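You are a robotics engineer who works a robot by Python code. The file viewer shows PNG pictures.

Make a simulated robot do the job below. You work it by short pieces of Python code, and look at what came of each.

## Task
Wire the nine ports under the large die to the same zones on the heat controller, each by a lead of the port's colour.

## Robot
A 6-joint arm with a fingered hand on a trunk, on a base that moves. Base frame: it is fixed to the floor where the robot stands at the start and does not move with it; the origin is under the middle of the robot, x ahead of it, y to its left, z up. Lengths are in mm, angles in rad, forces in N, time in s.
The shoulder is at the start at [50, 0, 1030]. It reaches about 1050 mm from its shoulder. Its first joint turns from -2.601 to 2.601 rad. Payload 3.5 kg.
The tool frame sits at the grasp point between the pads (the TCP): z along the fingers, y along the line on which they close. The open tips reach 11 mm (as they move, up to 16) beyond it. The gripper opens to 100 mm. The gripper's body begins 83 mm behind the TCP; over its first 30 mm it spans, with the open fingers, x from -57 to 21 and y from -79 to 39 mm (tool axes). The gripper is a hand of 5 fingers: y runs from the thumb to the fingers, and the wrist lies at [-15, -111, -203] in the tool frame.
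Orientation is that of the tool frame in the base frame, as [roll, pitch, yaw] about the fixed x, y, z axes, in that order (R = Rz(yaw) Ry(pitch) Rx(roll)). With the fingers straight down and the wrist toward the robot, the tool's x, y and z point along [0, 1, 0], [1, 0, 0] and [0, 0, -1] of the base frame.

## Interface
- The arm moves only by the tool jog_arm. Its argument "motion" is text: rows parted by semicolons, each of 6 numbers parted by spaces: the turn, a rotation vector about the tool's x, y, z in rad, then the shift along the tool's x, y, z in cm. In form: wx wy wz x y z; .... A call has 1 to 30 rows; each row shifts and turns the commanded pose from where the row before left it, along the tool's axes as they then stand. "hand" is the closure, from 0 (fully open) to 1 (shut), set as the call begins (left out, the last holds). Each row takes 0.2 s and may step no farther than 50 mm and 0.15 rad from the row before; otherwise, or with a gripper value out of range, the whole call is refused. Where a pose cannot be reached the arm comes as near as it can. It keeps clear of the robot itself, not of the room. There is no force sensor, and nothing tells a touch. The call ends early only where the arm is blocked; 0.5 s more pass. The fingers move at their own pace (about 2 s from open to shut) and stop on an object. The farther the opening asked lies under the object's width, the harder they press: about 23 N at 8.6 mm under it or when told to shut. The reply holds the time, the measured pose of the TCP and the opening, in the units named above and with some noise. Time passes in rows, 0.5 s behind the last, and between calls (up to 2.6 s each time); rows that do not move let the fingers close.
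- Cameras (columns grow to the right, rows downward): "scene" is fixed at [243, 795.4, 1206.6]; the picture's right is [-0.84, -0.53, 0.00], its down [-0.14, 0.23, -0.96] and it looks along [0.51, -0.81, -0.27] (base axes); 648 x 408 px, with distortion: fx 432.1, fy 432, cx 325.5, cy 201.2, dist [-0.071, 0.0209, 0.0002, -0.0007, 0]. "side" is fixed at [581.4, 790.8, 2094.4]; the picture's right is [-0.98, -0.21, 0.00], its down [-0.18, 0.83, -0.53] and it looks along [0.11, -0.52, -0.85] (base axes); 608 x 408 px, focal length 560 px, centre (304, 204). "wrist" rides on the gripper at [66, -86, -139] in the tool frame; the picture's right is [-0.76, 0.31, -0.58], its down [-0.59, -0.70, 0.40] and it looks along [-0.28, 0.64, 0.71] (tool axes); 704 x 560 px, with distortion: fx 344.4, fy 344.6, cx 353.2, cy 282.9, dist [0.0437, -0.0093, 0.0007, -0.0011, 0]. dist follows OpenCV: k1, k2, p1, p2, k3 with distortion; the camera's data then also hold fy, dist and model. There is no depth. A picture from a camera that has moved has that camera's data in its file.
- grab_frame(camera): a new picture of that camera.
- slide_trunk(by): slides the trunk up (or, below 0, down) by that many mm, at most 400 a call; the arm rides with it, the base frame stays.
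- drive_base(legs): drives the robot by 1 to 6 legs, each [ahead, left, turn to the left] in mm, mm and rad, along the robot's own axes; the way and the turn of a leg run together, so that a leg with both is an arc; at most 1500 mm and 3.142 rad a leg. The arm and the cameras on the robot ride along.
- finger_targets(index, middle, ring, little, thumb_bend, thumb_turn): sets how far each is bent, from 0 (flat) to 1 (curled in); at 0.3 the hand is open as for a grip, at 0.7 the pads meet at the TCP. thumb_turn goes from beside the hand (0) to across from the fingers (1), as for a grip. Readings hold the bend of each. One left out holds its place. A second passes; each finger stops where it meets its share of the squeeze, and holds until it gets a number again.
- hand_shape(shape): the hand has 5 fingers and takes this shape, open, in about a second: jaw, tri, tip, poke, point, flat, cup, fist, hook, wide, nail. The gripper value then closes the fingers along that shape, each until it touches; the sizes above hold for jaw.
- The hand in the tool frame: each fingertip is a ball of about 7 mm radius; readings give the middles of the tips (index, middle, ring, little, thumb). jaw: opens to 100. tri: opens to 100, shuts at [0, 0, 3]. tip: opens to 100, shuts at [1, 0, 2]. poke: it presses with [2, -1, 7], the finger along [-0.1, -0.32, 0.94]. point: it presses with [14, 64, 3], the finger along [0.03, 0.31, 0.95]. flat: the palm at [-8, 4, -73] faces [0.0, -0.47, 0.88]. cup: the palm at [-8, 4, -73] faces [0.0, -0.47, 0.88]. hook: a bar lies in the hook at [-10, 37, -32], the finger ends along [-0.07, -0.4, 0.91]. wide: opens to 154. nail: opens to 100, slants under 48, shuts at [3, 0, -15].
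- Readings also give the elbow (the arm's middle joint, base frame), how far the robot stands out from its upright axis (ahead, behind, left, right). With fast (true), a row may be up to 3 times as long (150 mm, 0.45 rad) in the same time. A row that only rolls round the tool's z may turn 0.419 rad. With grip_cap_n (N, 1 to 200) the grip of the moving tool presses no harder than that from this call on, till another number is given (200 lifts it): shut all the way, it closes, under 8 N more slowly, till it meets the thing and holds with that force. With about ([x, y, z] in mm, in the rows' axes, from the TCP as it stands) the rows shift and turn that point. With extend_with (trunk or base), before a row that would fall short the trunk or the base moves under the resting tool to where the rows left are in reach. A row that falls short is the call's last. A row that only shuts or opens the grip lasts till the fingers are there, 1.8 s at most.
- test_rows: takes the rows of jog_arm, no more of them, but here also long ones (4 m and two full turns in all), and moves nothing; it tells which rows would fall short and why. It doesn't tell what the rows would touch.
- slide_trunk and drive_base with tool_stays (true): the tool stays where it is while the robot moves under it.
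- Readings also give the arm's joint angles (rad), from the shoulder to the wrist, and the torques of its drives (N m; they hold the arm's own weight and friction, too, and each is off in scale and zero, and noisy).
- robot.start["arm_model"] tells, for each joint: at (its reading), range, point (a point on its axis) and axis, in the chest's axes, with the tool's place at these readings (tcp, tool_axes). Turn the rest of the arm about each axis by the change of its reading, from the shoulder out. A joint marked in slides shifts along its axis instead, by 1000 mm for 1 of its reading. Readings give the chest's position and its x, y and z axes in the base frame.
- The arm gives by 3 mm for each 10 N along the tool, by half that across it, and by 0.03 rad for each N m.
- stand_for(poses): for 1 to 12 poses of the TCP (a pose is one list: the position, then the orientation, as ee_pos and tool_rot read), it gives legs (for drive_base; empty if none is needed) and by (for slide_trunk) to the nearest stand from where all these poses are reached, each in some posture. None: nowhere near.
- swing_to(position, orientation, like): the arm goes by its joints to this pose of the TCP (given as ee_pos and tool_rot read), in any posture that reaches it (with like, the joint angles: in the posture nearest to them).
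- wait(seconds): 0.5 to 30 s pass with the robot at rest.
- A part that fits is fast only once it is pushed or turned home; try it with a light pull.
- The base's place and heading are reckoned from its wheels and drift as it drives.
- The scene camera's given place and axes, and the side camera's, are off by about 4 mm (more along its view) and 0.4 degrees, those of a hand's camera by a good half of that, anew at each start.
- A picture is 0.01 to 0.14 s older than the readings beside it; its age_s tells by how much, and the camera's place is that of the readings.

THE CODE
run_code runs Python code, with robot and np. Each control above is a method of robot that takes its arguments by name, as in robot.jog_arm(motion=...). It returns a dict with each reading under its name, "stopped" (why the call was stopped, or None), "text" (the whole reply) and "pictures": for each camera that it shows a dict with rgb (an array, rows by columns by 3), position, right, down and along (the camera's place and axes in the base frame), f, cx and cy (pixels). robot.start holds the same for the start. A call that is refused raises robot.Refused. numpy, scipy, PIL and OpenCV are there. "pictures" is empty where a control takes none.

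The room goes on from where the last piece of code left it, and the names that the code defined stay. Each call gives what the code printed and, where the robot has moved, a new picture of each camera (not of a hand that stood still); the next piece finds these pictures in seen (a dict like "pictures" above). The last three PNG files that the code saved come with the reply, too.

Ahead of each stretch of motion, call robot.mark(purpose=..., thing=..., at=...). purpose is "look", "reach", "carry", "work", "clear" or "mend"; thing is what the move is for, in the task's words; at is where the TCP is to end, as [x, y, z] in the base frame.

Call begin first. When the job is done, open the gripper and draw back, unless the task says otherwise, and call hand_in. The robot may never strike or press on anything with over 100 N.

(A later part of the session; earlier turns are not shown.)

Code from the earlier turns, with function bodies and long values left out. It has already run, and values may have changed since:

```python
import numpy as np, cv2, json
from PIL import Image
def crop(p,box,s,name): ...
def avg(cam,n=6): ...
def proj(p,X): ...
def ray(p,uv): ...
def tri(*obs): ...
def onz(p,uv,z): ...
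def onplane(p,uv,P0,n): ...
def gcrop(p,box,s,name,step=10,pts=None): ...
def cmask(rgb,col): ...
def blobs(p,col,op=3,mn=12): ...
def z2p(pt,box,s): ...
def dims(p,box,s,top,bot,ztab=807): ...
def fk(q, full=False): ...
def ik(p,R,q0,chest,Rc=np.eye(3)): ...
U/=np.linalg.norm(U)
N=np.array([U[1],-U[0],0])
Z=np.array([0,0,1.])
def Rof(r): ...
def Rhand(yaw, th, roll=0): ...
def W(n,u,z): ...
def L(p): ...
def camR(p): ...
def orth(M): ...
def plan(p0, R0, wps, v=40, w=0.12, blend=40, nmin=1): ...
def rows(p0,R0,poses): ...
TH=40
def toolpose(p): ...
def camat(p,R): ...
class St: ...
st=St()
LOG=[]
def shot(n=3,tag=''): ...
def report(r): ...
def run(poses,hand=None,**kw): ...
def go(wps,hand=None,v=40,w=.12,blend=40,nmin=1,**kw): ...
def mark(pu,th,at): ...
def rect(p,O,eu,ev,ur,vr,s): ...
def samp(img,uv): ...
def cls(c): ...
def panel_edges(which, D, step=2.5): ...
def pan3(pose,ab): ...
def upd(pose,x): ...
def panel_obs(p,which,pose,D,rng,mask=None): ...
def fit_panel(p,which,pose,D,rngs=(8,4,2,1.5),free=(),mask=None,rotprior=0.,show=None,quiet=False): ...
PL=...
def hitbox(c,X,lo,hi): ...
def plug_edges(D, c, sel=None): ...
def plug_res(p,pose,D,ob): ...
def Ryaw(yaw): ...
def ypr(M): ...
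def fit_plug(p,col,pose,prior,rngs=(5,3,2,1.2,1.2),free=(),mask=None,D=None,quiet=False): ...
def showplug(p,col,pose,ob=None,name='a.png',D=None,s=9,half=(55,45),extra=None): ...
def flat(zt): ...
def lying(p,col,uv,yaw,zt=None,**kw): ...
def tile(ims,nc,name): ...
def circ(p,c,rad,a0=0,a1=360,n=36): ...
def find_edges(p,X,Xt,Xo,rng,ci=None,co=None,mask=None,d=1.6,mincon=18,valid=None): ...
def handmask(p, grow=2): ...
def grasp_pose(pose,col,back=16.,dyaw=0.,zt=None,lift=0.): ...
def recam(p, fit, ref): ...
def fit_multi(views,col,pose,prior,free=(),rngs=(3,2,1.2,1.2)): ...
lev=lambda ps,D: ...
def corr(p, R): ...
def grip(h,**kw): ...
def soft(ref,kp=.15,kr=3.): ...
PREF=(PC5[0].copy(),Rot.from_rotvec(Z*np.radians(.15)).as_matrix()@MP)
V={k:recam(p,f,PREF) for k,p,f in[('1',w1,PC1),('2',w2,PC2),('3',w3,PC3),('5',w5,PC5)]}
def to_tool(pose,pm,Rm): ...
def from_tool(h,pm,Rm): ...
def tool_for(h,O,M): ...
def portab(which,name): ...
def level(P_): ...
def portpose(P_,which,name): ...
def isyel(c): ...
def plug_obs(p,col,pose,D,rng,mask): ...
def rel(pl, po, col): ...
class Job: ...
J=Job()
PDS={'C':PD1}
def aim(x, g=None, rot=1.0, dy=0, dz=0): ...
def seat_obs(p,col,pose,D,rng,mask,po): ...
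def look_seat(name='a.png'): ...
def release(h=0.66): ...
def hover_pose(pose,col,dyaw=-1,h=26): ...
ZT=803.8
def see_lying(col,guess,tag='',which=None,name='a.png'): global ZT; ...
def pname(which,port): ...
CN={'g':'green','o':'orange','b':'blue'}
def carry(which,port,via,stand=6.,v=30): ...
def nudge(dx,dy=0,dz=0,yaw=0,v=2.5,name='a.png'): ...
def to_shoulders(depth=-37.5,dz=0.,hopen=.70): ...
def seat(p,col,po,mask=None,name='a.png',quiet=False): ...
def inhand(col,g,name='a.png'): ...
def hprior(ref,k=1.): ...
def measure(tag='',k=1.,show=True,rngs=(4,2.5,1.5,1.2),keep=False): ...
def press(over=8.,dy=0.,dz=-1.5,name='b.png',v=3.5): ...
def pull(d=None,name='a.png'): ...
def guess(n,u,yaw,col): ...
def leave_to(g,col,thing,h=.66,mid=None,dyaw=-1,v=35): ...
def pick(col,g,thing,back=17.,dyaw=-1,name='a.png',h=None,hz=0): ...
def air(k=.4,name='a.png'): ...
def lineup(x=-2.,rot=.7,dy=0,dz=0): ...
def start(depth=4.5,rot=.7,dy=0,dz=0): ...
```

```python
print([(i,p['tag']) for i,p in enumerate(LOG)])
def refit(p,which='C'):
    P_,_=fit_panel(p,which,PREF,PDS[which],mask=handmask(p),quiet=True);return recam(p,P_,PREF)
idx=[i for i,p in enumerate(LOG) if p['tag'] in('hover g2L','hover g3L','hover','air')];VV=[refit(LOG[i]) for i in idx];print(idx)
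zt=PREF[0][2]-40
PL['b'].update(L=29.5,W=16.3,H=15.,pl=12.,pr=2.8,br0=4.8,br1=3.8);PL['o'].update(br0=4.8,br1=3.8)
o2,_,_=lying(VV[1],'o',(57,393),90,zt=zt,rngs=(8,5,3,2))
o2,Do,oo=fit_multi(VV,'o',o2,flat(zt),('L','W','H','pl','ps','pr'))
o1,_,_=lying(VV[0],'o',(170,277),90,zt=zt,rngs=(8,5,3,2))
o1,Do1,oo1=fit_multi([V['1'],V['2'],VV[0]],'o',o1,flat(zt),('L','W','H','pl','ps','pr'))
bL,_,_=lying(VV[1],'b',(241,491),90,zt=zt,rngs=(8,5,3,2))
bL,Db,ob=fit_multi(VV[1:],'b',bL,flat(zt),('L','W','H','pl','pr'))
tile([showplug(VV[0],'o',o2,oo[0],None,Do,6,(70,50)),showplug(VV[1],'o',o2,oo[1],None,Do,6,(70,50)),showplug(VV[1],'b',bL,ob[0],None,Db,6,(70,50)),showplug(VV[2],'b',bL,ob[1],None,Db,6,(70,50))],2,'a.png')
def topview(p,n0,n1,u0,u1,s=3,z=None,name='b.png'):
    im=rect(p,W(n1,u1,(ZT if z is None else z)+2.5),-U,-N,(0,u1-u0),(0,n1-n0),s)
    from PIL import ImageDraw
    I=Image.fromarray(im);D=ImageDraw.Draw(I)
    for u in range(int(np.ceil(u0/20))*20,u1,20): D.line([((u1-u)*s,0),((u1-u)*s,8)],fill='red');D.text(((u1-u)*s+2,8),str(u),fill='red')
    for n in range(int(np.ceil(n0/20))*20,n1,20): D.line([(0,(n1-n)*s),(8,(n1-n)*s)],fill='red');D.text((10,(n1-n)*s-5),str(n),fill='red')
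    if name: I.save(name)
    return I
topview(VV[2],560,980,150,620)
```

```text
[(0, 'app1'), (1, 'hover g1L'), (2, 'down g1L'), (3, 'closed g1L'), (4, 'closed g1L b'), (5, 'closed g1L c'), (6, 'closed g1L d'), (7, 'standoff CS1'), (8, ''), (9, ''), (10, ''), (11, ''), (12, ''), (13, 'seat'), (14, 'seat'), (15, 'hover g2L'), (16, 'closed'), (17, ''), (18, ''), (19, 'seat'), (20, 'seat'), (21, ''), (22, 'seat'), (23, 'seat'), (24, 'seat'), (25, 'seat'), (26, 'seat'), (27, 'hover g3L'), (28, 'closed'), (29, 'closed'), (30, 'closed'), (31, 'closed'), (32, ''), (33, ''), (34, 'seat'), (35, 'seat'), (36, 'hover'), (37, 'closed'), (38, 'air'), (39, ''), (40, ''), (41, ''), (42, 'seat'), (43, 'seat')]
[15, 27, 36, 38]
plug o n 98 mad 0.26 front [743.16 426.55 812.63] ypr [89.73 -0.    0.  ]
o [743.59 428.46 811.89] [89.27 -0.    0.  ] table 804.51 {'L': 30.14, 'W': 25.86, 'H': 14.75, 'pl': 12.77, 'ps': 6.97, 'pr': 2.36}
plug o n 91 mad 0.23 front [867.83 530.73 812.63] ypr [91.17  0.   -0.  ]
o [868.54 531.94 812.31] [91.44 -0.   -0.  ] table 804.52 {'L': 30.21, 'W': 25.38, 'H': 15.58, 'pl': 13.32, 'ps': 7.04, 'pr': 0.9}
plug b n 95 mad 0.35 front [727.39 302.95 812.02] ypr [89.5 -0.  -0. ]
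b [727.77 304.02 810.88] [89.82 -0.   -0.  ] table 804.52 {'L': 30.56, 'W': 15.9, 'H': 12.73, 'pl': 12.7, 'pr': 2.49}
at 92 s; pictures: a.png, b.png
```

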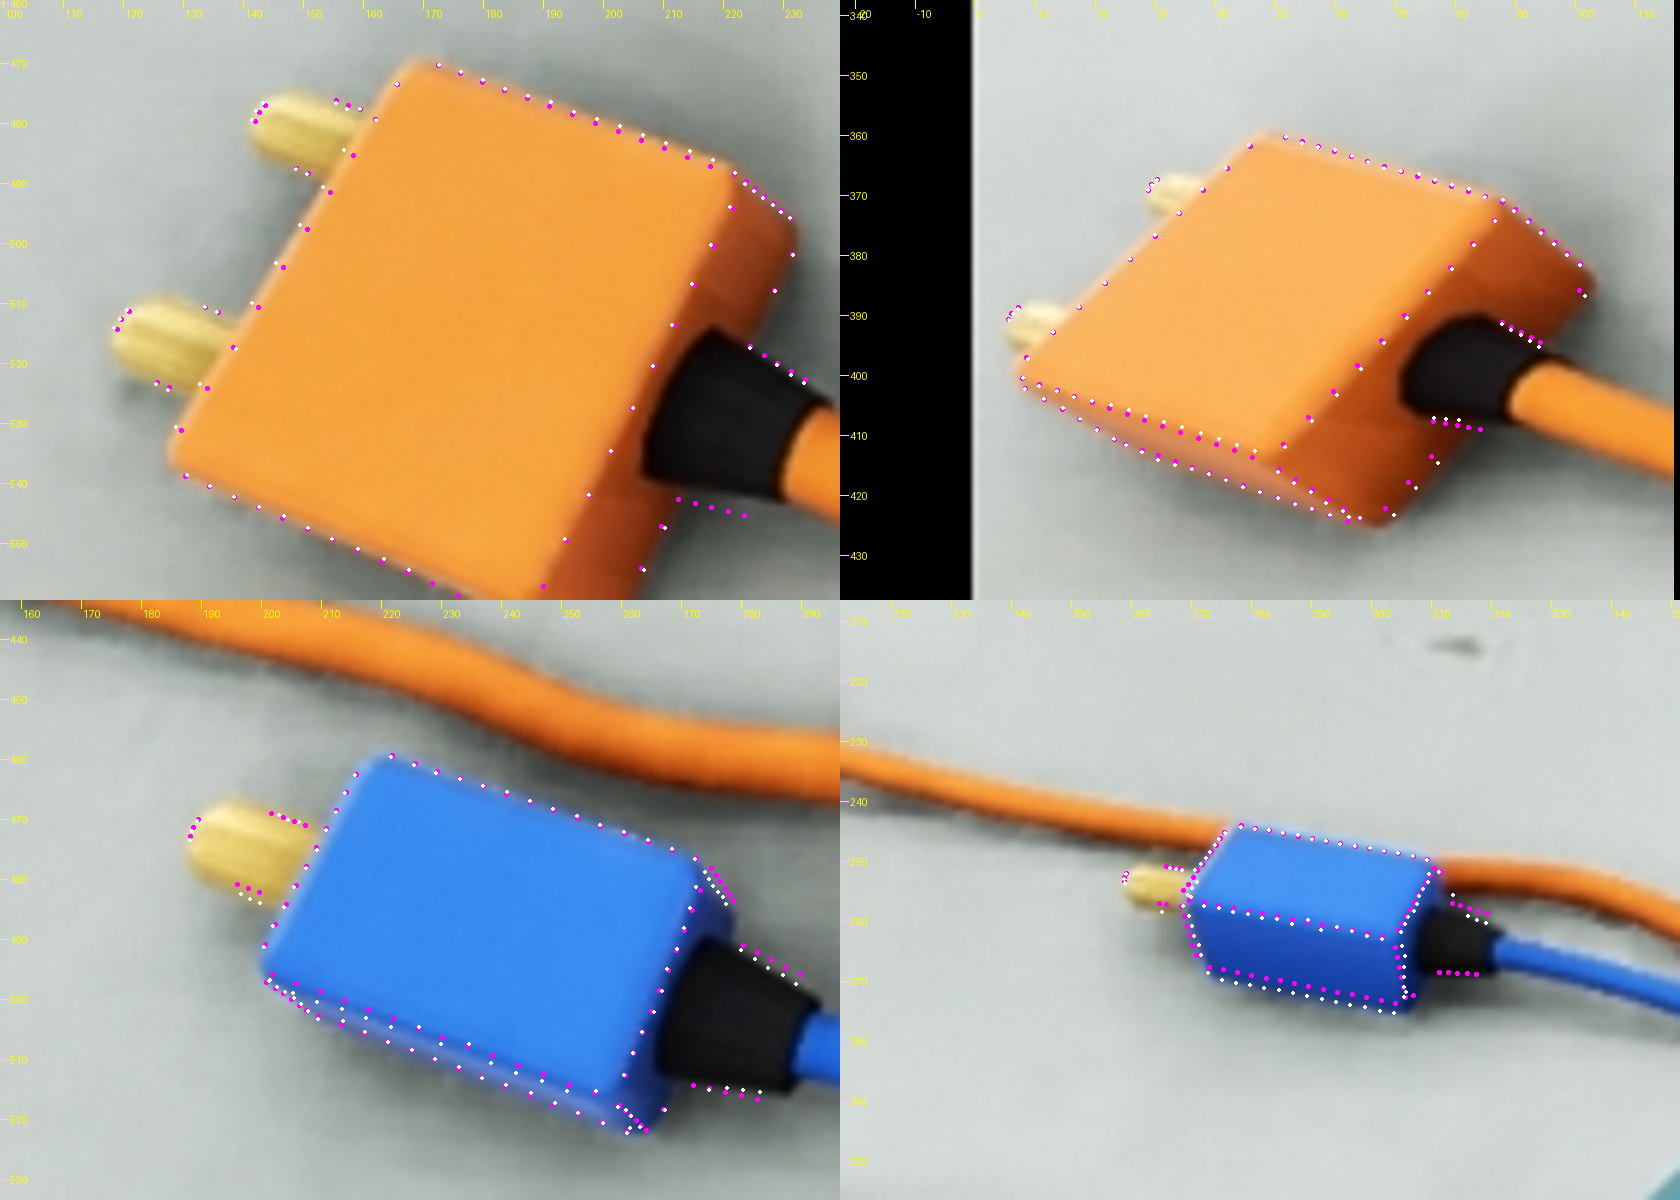

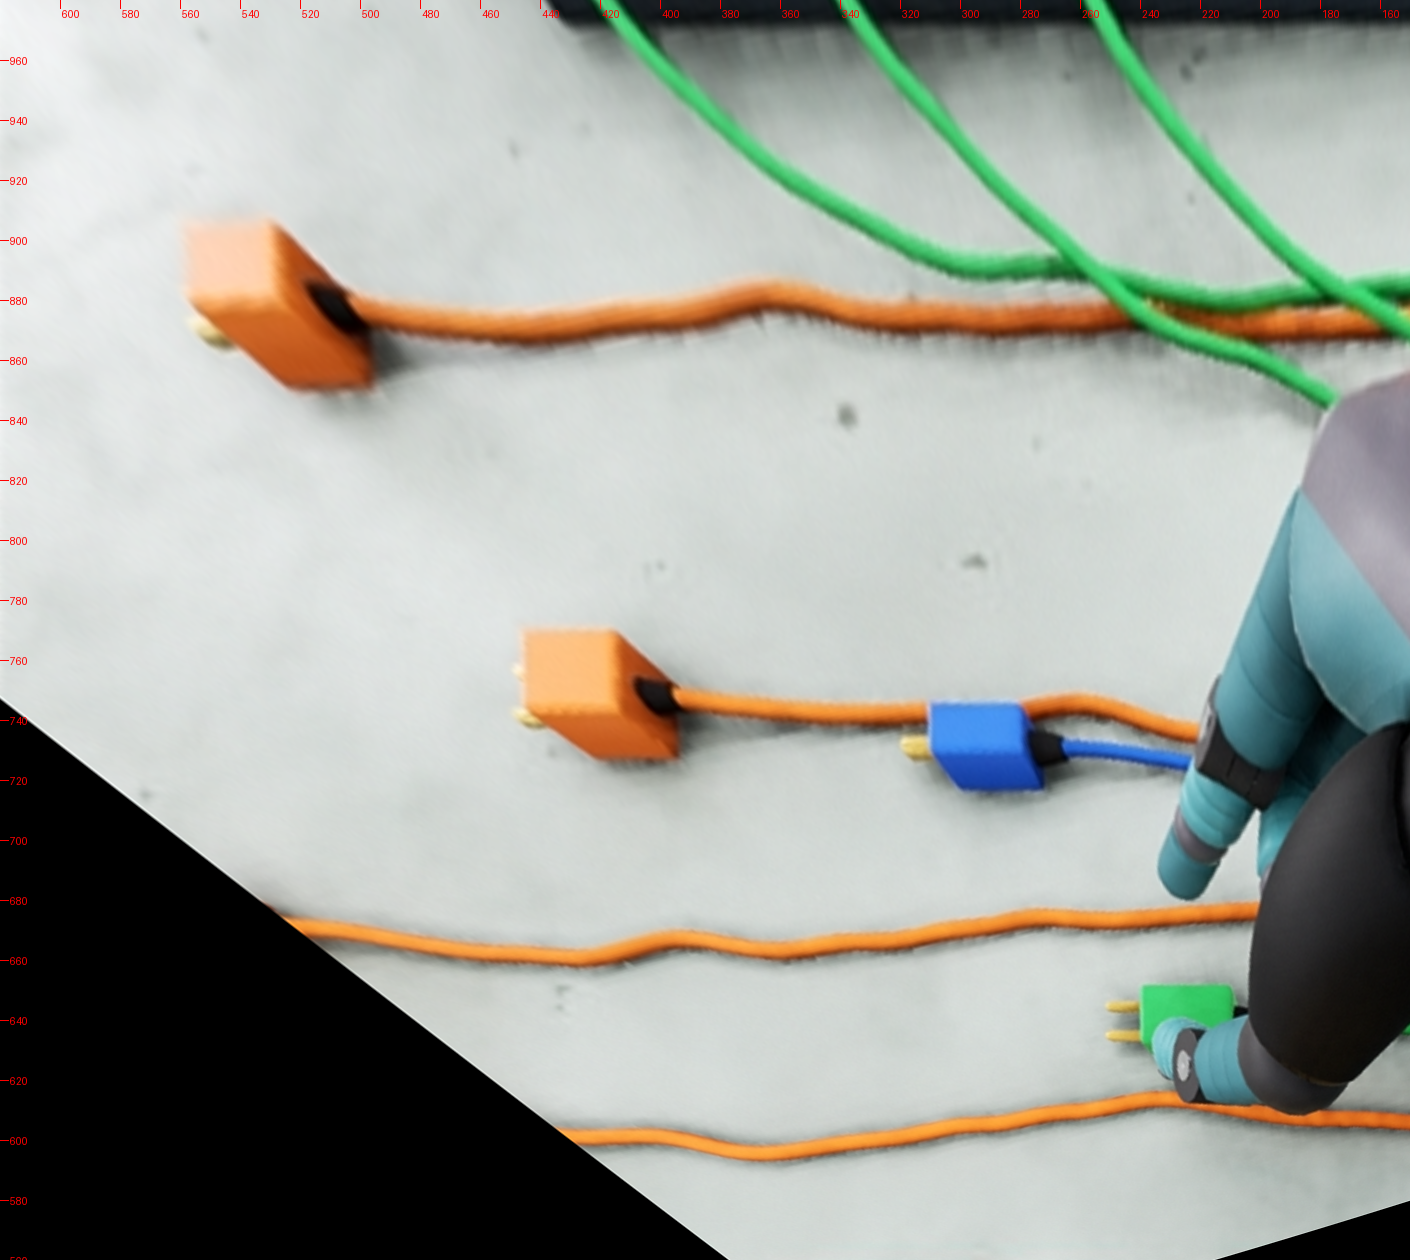

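```python
print('port z',PREF[0][2])
a,Do,_=fit_multi(VV,'o',o2,lev,('L','W','H','pl','ps'))
b,Db,_=fit_multi(VV[1:]+[refit(LOG[28])],'b',bL,lev,('L','W','H','pl','pr'))
g3o,_,_=lying(V['1'],'g',(396,524),90,zt=zt)
c,Dg,_=fit_multi([V['1'],VV[0],VV[1]],'g',g3o,lev,('L','W','H','pl','ps'))
```

```text
port z 844.5246133775017
o [743.67 428.91 810.57] [89.61 -0.   -0.  ] table 802.21 {'L': 30.06, 'W': 25.93, 'H': 16.72, 'pl': 13.42, 'ps': 7.01}
b [727.83 304.11 809.67] [89.98 -0.   -0.  ] table 802.15 {'L': 30.44, 'W': 15.75, 'H': 15.04, 'pl': 13.26, 'pr': 2.92}
plug g n 114 mad 0.16 front [793.47 281.73 809.9 ] ypr [89.86 -0.   -0.  ]
g [793.7  281.76 808.74] [89.94 -0.   -0.  ] table 803.01 {'L': 29.69, 'W': 18.9, 'H': 11.45, 'pl': 12.96, 'ps': 4.78}
at 92 s; pictures: none, as the robot has not moved
```

```python
TB=41.7
PL['g'].update(L=29.45,W=19.3,H=11.3,pl=12.9,ps=4.73);PL['o'].update(L=30.,W=25.9,H=16.4,pl=13.2,ps=7.,pr=2.4,br0=4.4,br1=3.4);PL['b'].update(L=30.1,W=15.9,H=14.8,pl=13.1,pr=2.9,br0=4.4,br1=3.4)
SEATD={'g':dict(PL['g'],L=29.9),'o':dict(PL['o'],L=30.1),'b':dict(PL['b'])}
LIFT={'g':-1.4,'o':-.5,'b':-.7};ZT=802.5
def see_lying(col,guess,tag='',which=None,name='a.png'):
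    global ZT
    which=which or J.which;p=shot(1,tag);m=handmask(p)
    P_,_=fit_panel(p,which,J.P[which],PDS[which],rngs=(8,4,2,1.5),mask=m,rotprior=30);J.P[which]=P_
    ZT=(P_[0][2]-TB)+(P_[1][2,0]*((guess[0]-P_[0])@P_[1][:,0])+P_[1][2,2]*((guess[0]-P_[0])@P_[1][:,2]))
    g,_,ob=fit_plug(p,col,guess,flat(ZT),mask=m,rngs=(8,5,3,2,1.2));showplug(p,col,g,ob,name=name,half=(70,50));J.img=p;print('  table %.2f'%ZT);return g
o1=leave_to(guess(869,517.5,91.4,'o'),'o','plug of the first orange lead',h=.62,mid=lambda a,hp:[(W(880,330,905),Rhand(45,TH))])
```

```text
t 94.1 stop None meas [956.03 175.82 848.15] meas-cmd [0.63 1.79 2.47] rot(deg) [ 0.15  0.07 -0.07] w 41.5 tips [0.4, 26.7, 4.1] [0.0, -26.4, 2.7]
t 98.0 stop None meas [869.64 507.42 841.4 ] meas-cmd [0.4  1.6  2.82] rot(deg) [-0.09 -0.17 -0.06] w 41.6 tips [0.4, 26.7, 4.1] [0.0, -26.4, 2.7]
panel C n 110 mad 0.08 O [977.56 388.36 843.31] rot [ 0.04 -0.03  0.02]
plug o n 70 mad 0.16 front [869.72 532.49 809.87] ypr [91.85  0.   -0.  ]
  table 801.67
at 98 s; pictures: scene, wrist, side, a.png
```

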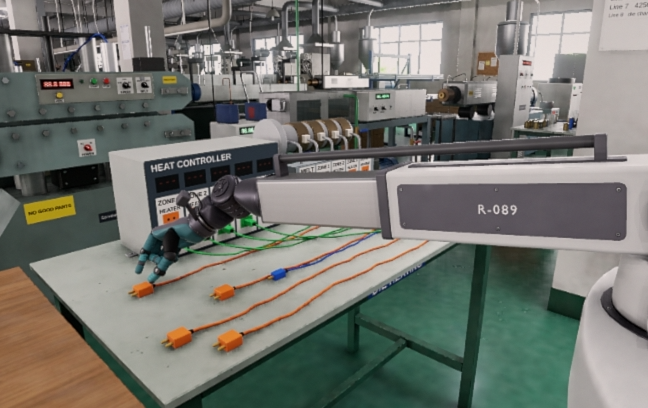

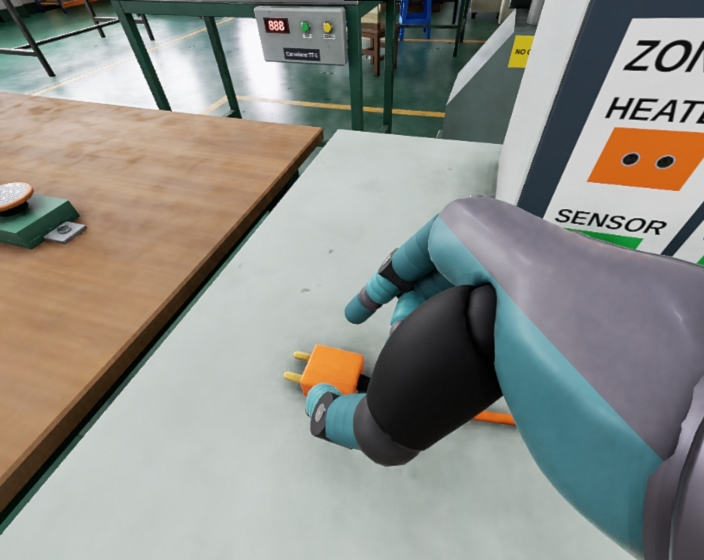

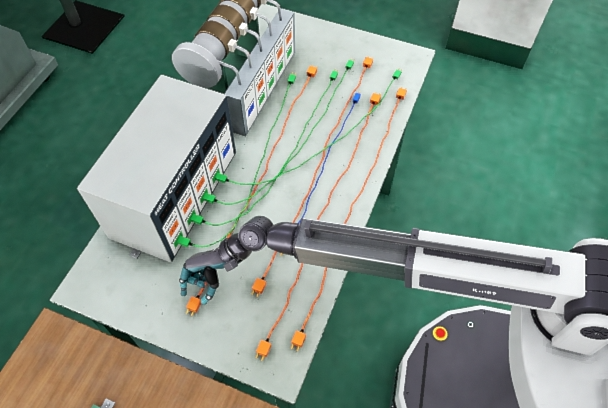

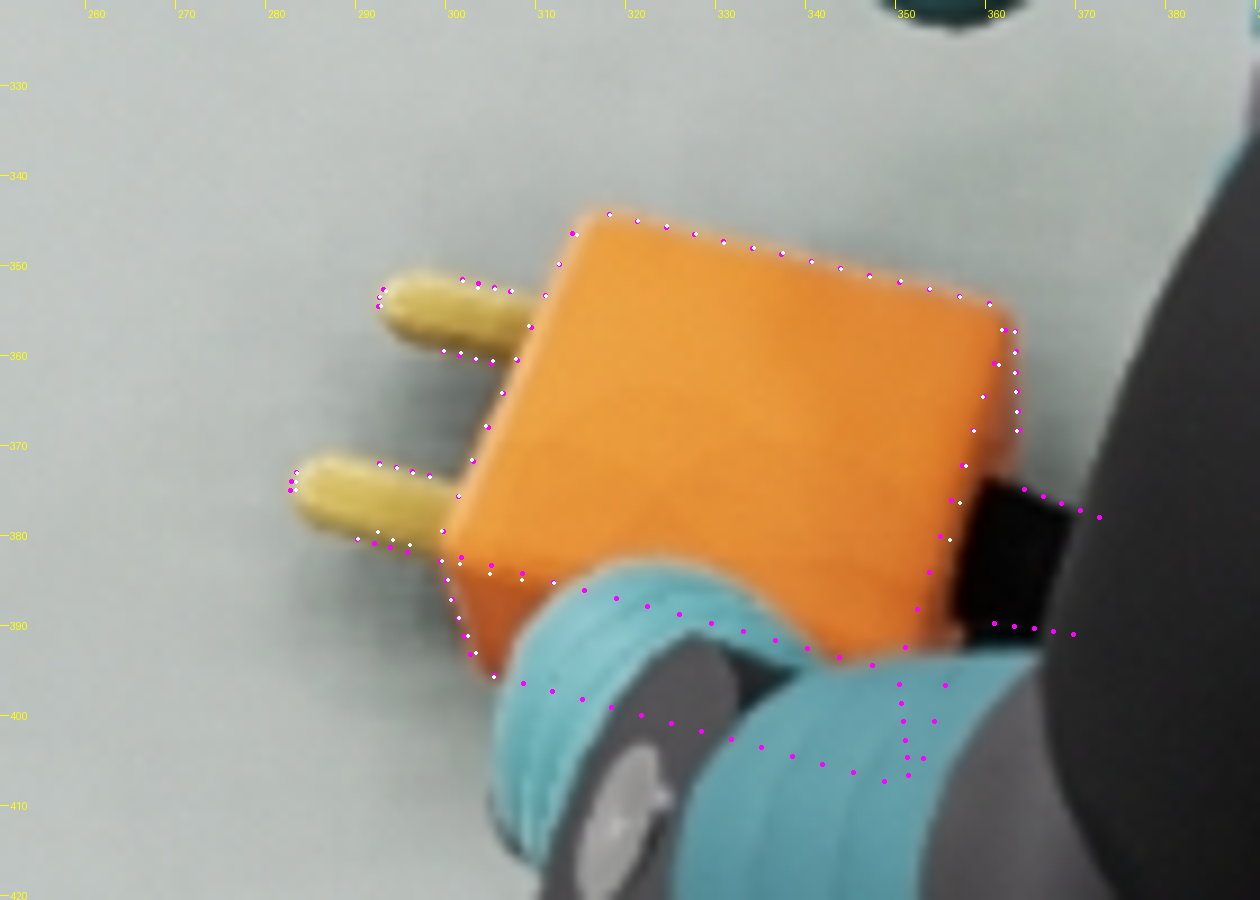

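```python
o1=pick('o',o1,'plug of the first orange lead')
```

```text
t 99.2 stop None meas [869.17 512.37 813.14] meas-cmd [-0.73  1.15  4.72] rot(deg) [ 0.31 -0.02 -0.15] w 41.7 tips [0.4, 26.7, 4.1] [-0.3, -26.9, 1.8]
t 101.7 stop None meas [868.97 512.57 812.8 ] meas-cmd [-0.92  1.35  4.37] rot(deg) [ 0.27 -0.   -0.14] w 25.6 tips [0.4, 19.0, 3.4] [2.4, -17.4, 2.4]
panel C n 106 mad 0.09 O [976.68 387.94 843.99] rot [-0.11 -0.91 -0.58]
plug o n 83 mad 0.32 front [872.15 534.63 808.49] ypr [90.25  0.   -0.  ]
  table 800.29
  plug centre in tool [1.8  3.34 7.17] yaw in hand -0.5
  free fit vs flat [11.82  2.    3.4 ] [-0.55  0.19  1.79]
  tips above table [10.1, 12.3]
at 102 s; pictures: scene, wrist, side, a.png
```

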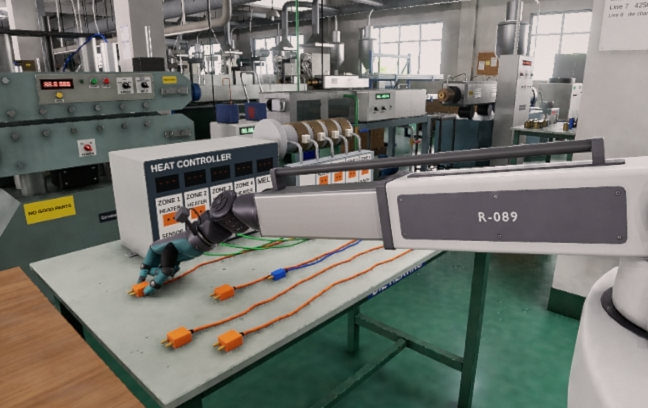

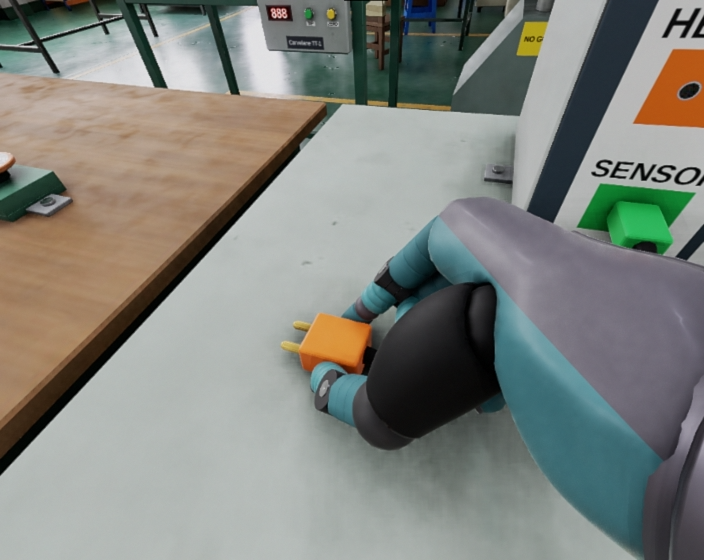

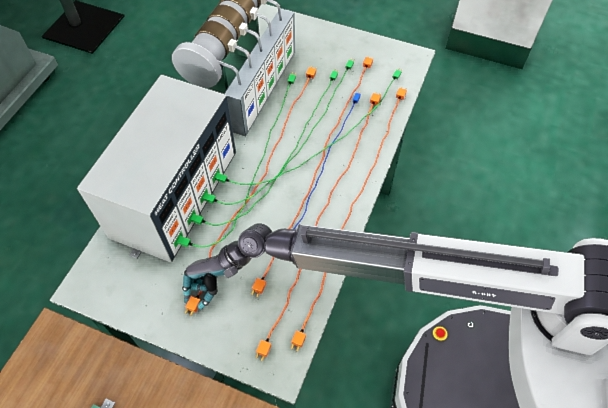

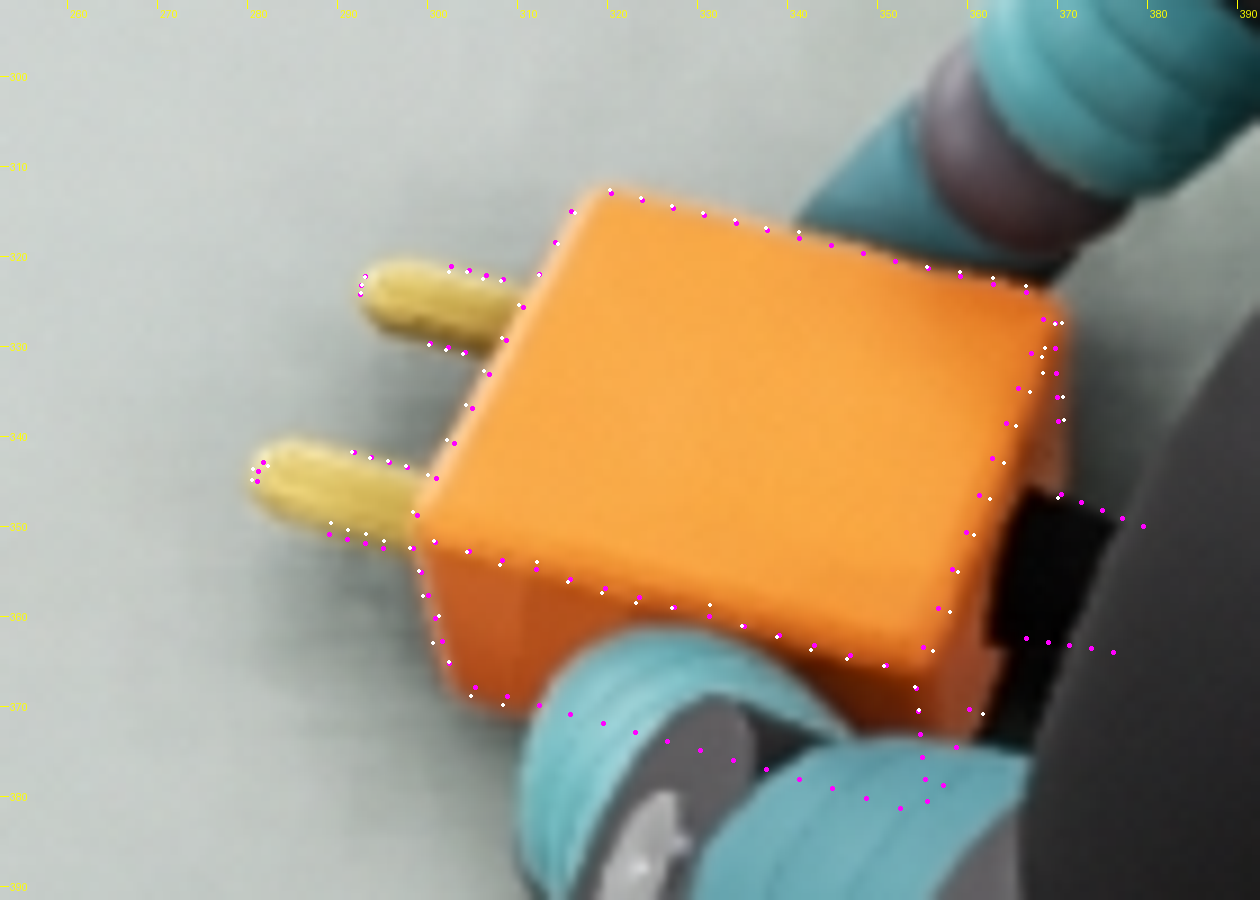

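```python
def inhand_z(col,g,zt):
    global ZT
    ZT=zt;p=J.img;g1_,_,ob=fit_plug(p,col,g,flat(zt),mask=handmask(p));J.H=to_tool(g1_,*toolpose(p));print('  plug centre in tool',J.H[0]-16*J.H[1][:,0]);return g1_
o1=inhand_z('o',o1,803.5)
carry('C','H1',lambda tp,tR:[(st.p+35*Z-10*U,st.R),(W(895,415,900),Rhand(30,TH)),(tp-16*N+3*Z,tR)],stand=7,v=32)
```

```text
plug o n 80 mad 0.20 front [870.14 533.2  811.7 ] ypr [90.61  0.    0.  ]
  plug centre in tool [2.81 1.4  3.82]
t 105.4 stop None meas [937.01 389.33 903.93] meas-cmd [0.53 1.15 3.53] rot(deg) [-0.1   0.02  0.14] w 25.5 tips [0.4, 19.0, 3.4] [1.3, -16.6, 1.3]
panel C n 1083 mad 0.09 O [977.82 388.6  844.36] rot [ 0.12 -0.06  0.15]
  tip [-7.82  0.91  2.01] ypr [ 1.43 -2.98 -0.36] | free [-7.91  1.35  2.72] [ 2.08 -4.   -0.21] | carried [-7.13 -0.05  0.37] n 84
at 106 s; pictures: scene, wrist, side, a.png
```

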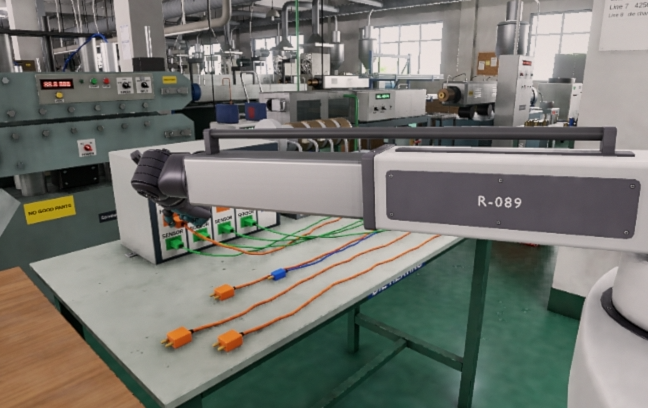

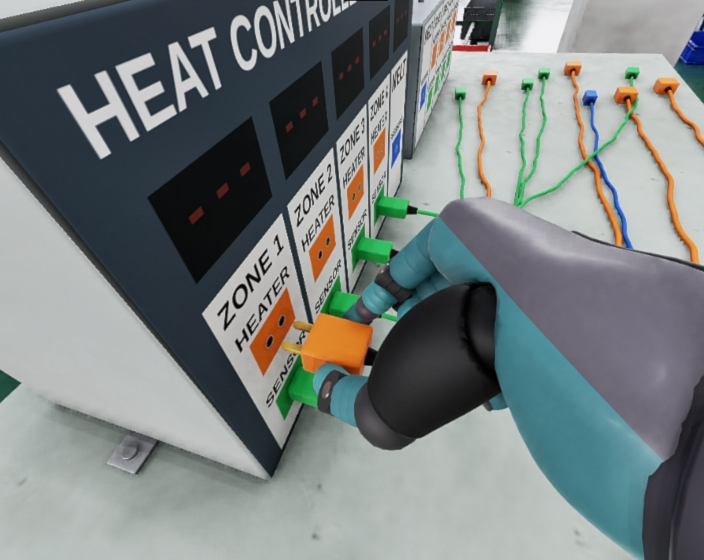

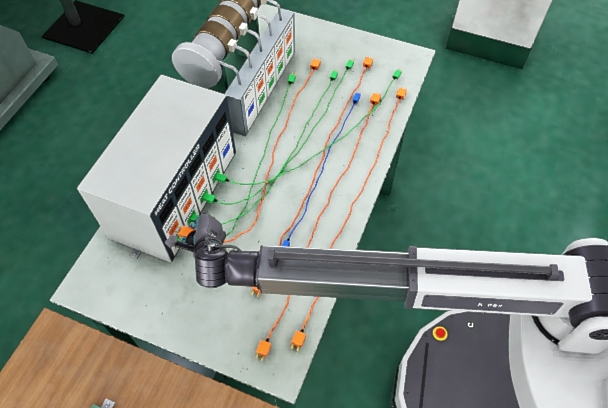

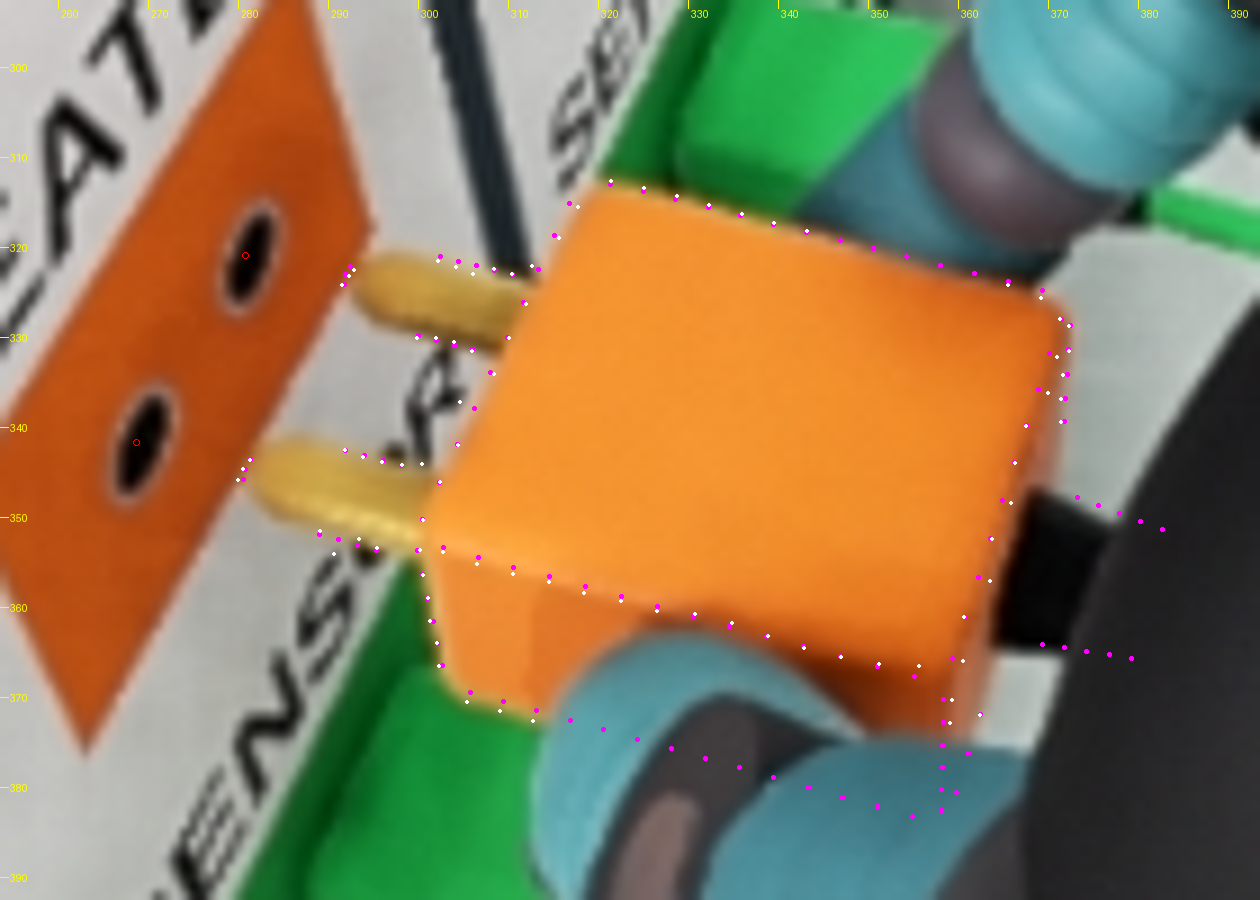

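```python
start(depth=5,rot=.7,dy=.2,dz=.3)
```

```text
t 107.2 stop None meas [949.27 389.99 904.41] meas-cmd [-0.05  1.92  4.5 ] rot(deg) [-0.   -0.14 -0.07] w 25.9 tips [-0.1, 18.8, 2.7] [-0.3, -17.1, 2.5]
[-0.57, 33.05, -1.5, -1.43, -1.06, 0.09, -0.11]
panel C n 948 mad 0.08 O [978.77 389.82 844.82] rot [ 0.2  -0.18  0.26]
  tip [3.19 0.62 0.06] ypr [ 2.02  0.58 -0.23] | free [3.24 0.65 0.5 ] [ 2.19 -0.27 -0.78] | carried [ 4.4  -1.56 -0.68] n 67
at 107 s; pictures: scene, wrist, side, a.png
```

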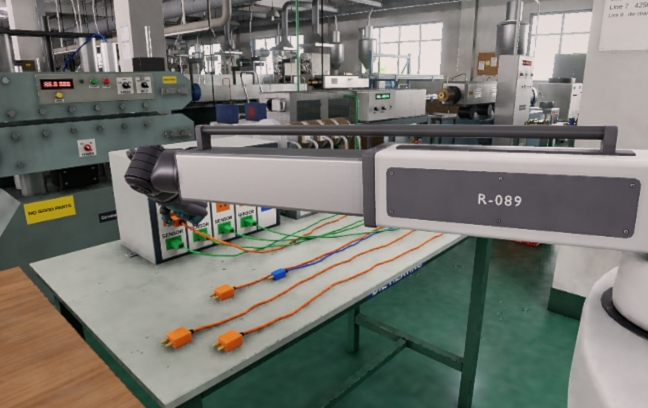

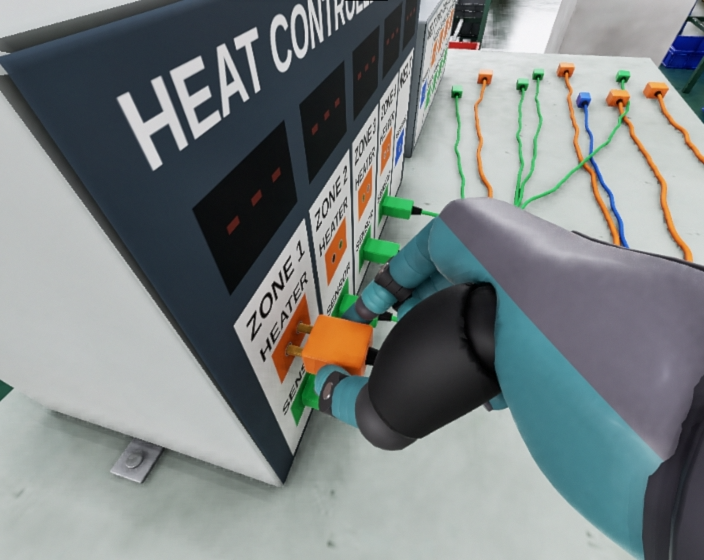

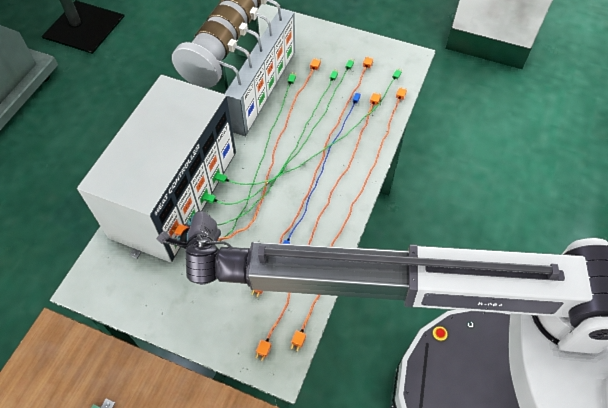

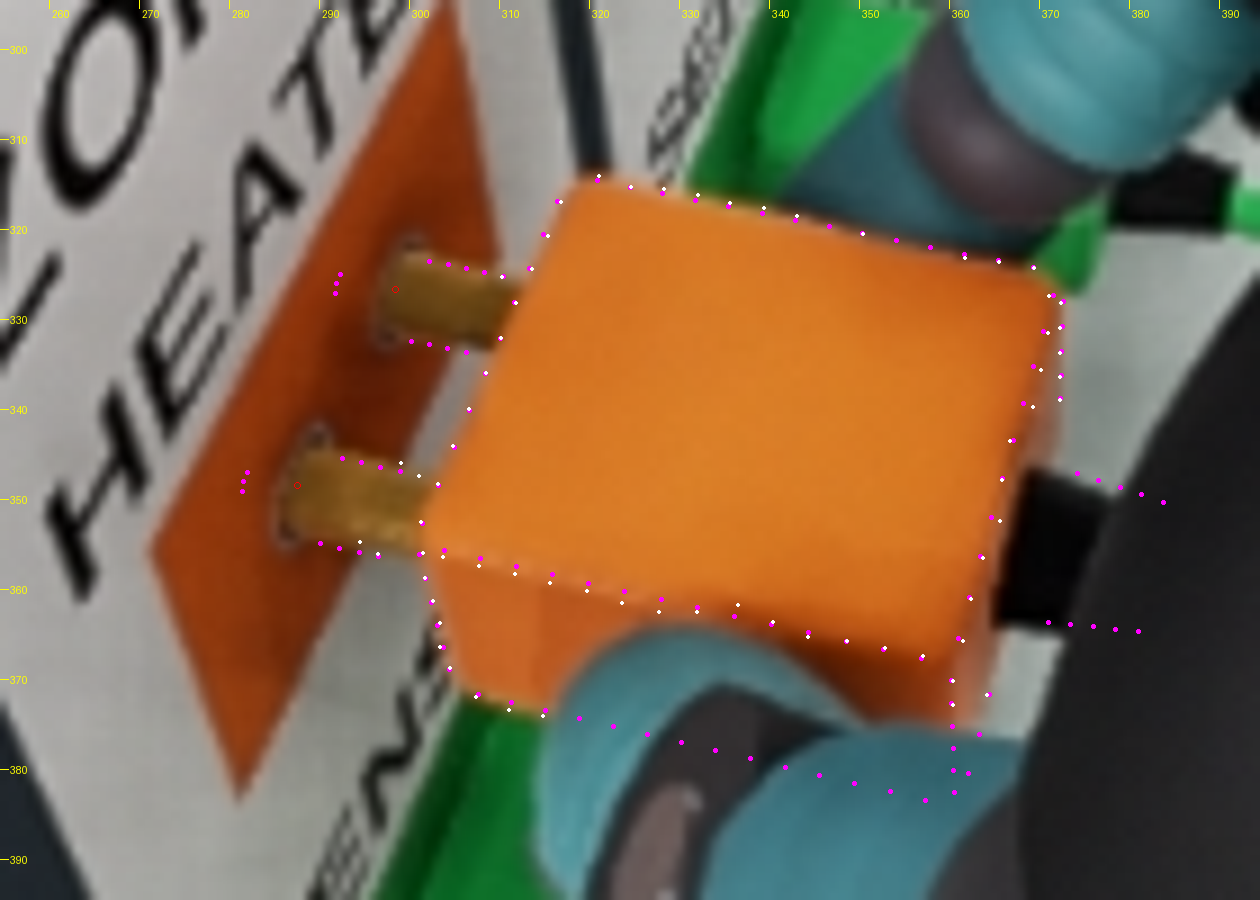

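```python
def seat_obs(p,col,pose,D,rng,mask,po):
    O,M=pose;X,Tn,On,K,V=plug_edges(D,M.T@(p['position']-O));f=lambda Y:O+Y@M.T;Kc=K[:,None];front=(X[:,0]>-1.9)[:,None]
    def valid(a,b):
        ca,cb=cls(a),cls(b);ia=(ca==col)
        if col=='g': ia|=(a[...,1]>1.8*a[...,0])&(a[...,1]>1.6*a[...,2])&(a[...,1]>50)
        if col=='o': ia|=(a[...,0]>1.5*a[...,1])&(a[...,0]>2.5*a[...,2])&(a[...,0]>70)
        if col=='b': ia|=(a[...,2]>1.5*a[...,1])&(a[...,2]>2.5*a[...,0])&(a[...,2]>70)
        fv=ia&(a.max(-1)>b.max(-1)+12)
        sv=ia&((cb!=col)|(np.linalg.norm(a-b,axis=-1)>25));iv=ia&(cb==col);bv=(a.max(-1)<55)&(b.max(-1)>70)
        return np.where(Kc=='s',np.where(front,fv,sv),np.where(Kc=='i',iv,np.where(Kc=='b',bv,False)))
    q,nn,good=find_edges(p,f(X),f(X+.2*Tn),f(X+.2*On),rng,mask=mask,d=1.5,mincon=14,valid=valid)
    return q,nn,good&V&np.isfinite(q).all(1),K
def finish(over=8.,dz=-1.6):
    dy=float(np.clip(1.2+.38*J.a[0],-.5,2.2))
    if press(over,dy=dy,dz=dz)<0.4: pull(over+2.3)
finish()
```

```text
t 109.0 stop None meas [959.04 390.62 903.41] meas-cmd [-8.28  0.49  5.04] rot(deg) [-0.15  0.05 -0.52] w 23.2 tips [-0.1, 18.8, 2.7] [-1.0, -14.7, 2.4]
  seat gap -0.19 yz [ 0.02 -0.03] ypr [ 1.18 -0.49  0.21] score 40
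  hand depth -17.33 torques [0.26, 33.47, -1.72, 17.13, -1.24, 2.11, 0.12]
t 110.0 stop None meas [957.51 390.02 902.67] meas-cmd [0.49 0.9  2.71] rot(deg) [-0.24 -0.14 -0.11] w 22.9 tips [-0.1, 18.8, 2.7] [1.2, -16.2, 1.6]
  seat gap -0.21 yz [ 0.05 -0.02] ypr [ 0.87 -0.55  0.17] score 50
  hand depth -19.73 torques [-0.35, 29.18, -1.68, -4.05, -0.54, -0.26, -0.31]
at 110 s; pictures: scene, wrist, side, b.png, a.png
```

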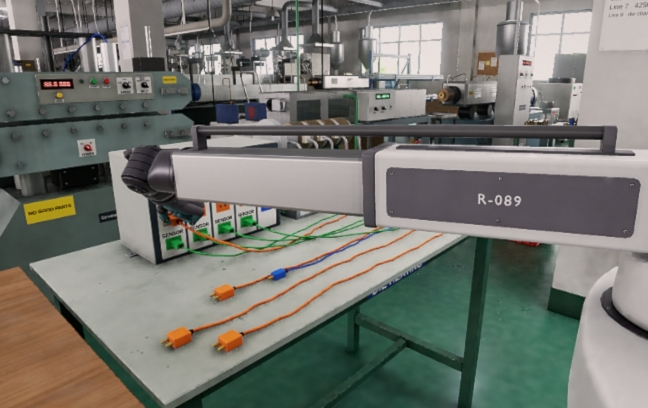

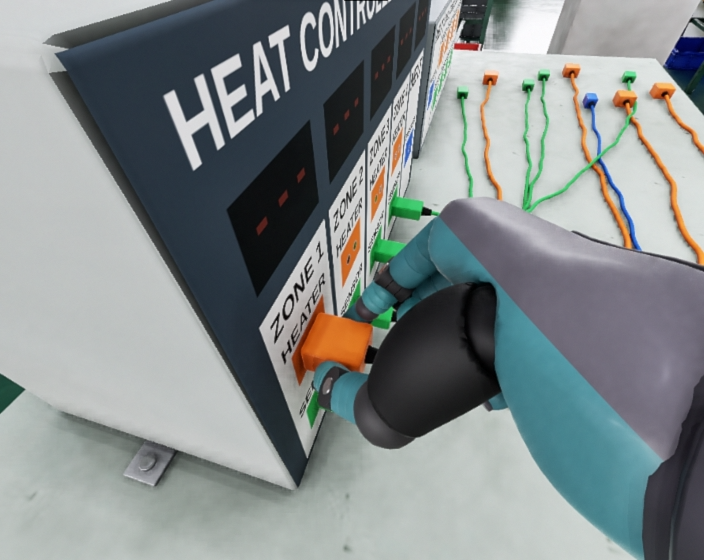

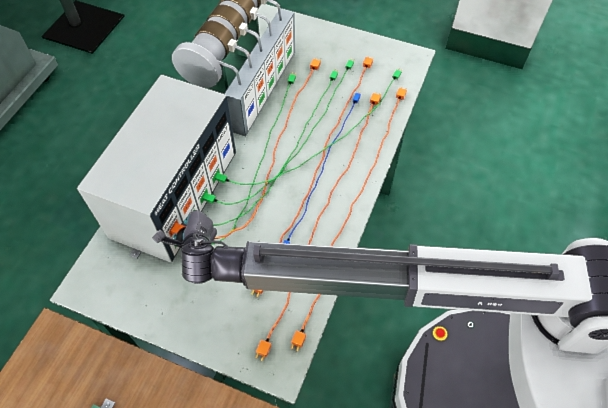

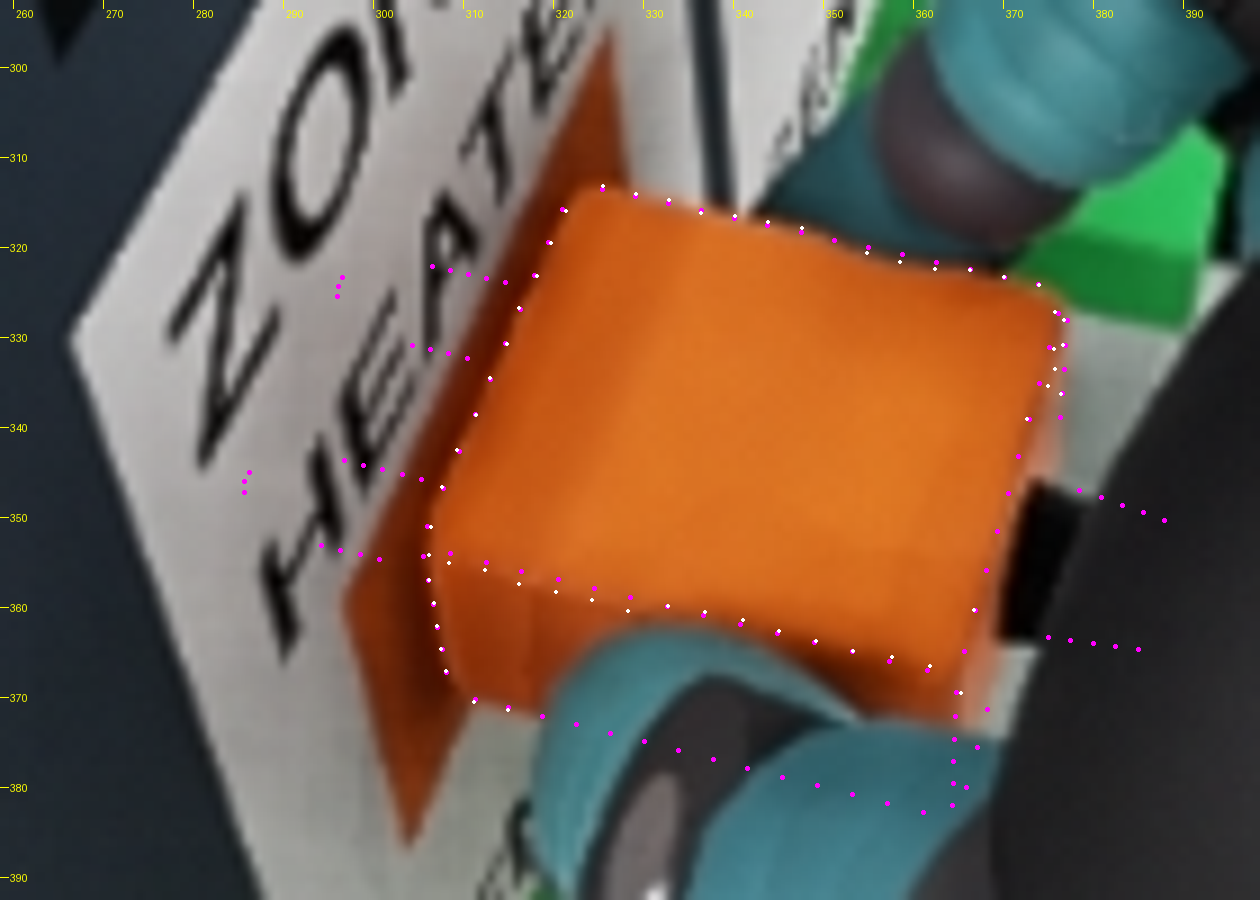

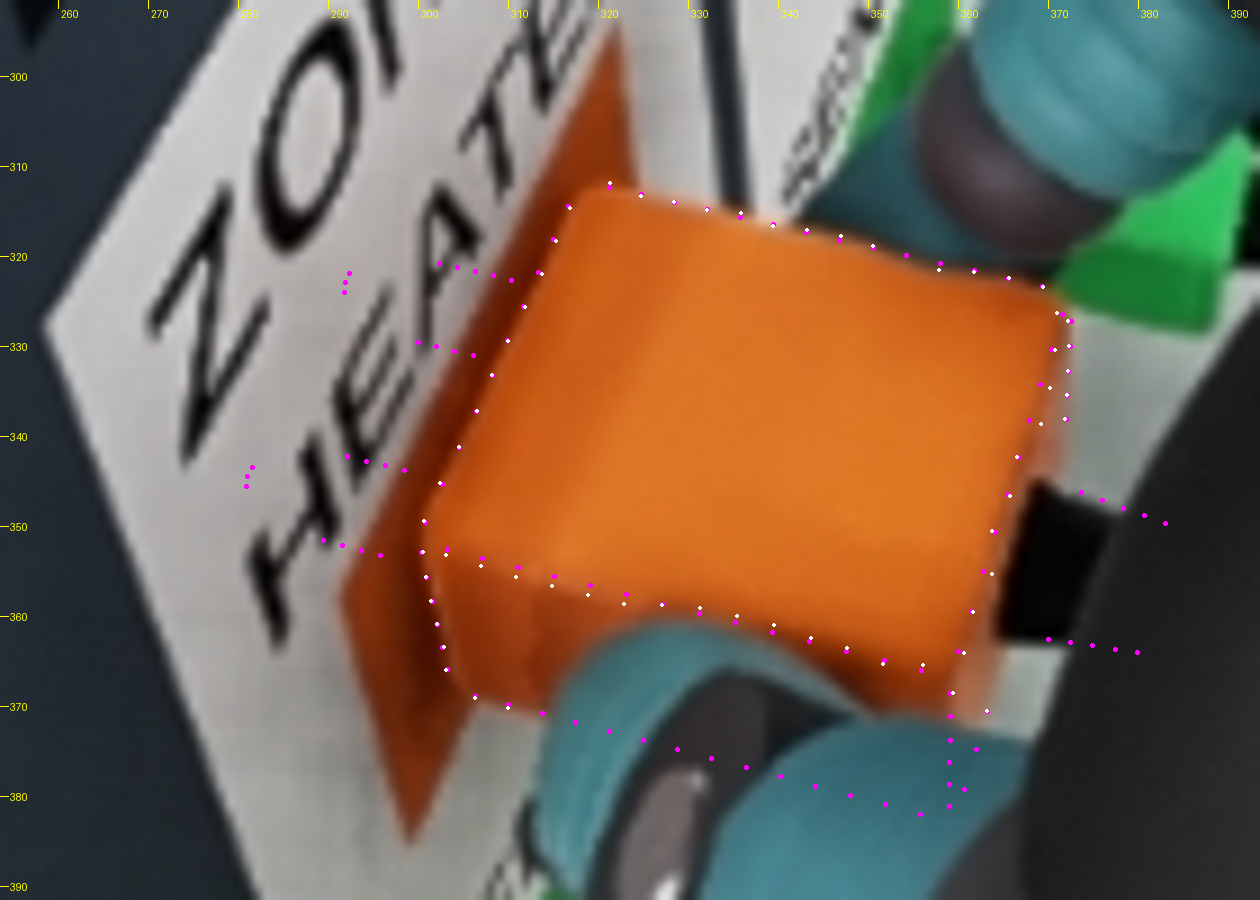

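```python
o2=leave_to(guess(743.6,413.7,89.6,'o'),'o','plug of the second orange lead',h=.62,mid=lambda a,hp:[(W(800,398,925),Rhand(50,TH))])
```

```text
t 111.7 stop None meas [956.24 390.78 902.65] meas-cmd [-0.78  1.66  2.69] rot(deg) [ 0.02 -0.08 -0.18] w 36.9 tips [0.4, 27.4, 3.8] [-0.3, -27.2, 2.7]
t 115.3 stop None meas [742.46 403.56 842.59] meas-cmd [-1.01  1.55  3.01] rot(deg) [ 0.43 -0.27 -0.14] w 36.7 tips [0.0, 27.0, 4.2] [-0.3, -27.2, 2.7]
panel C n 665 mad 0.11 O [976.04 387.99 843.89] rot [0.17 0.15 0.15]
plug o n 67 mad 0.19 front [743.11 428.49 811.13] ypr [89.82  0.    0.  ]
  table 802.93
at 115 s; pictures: scene, wrist, side, a.png
```

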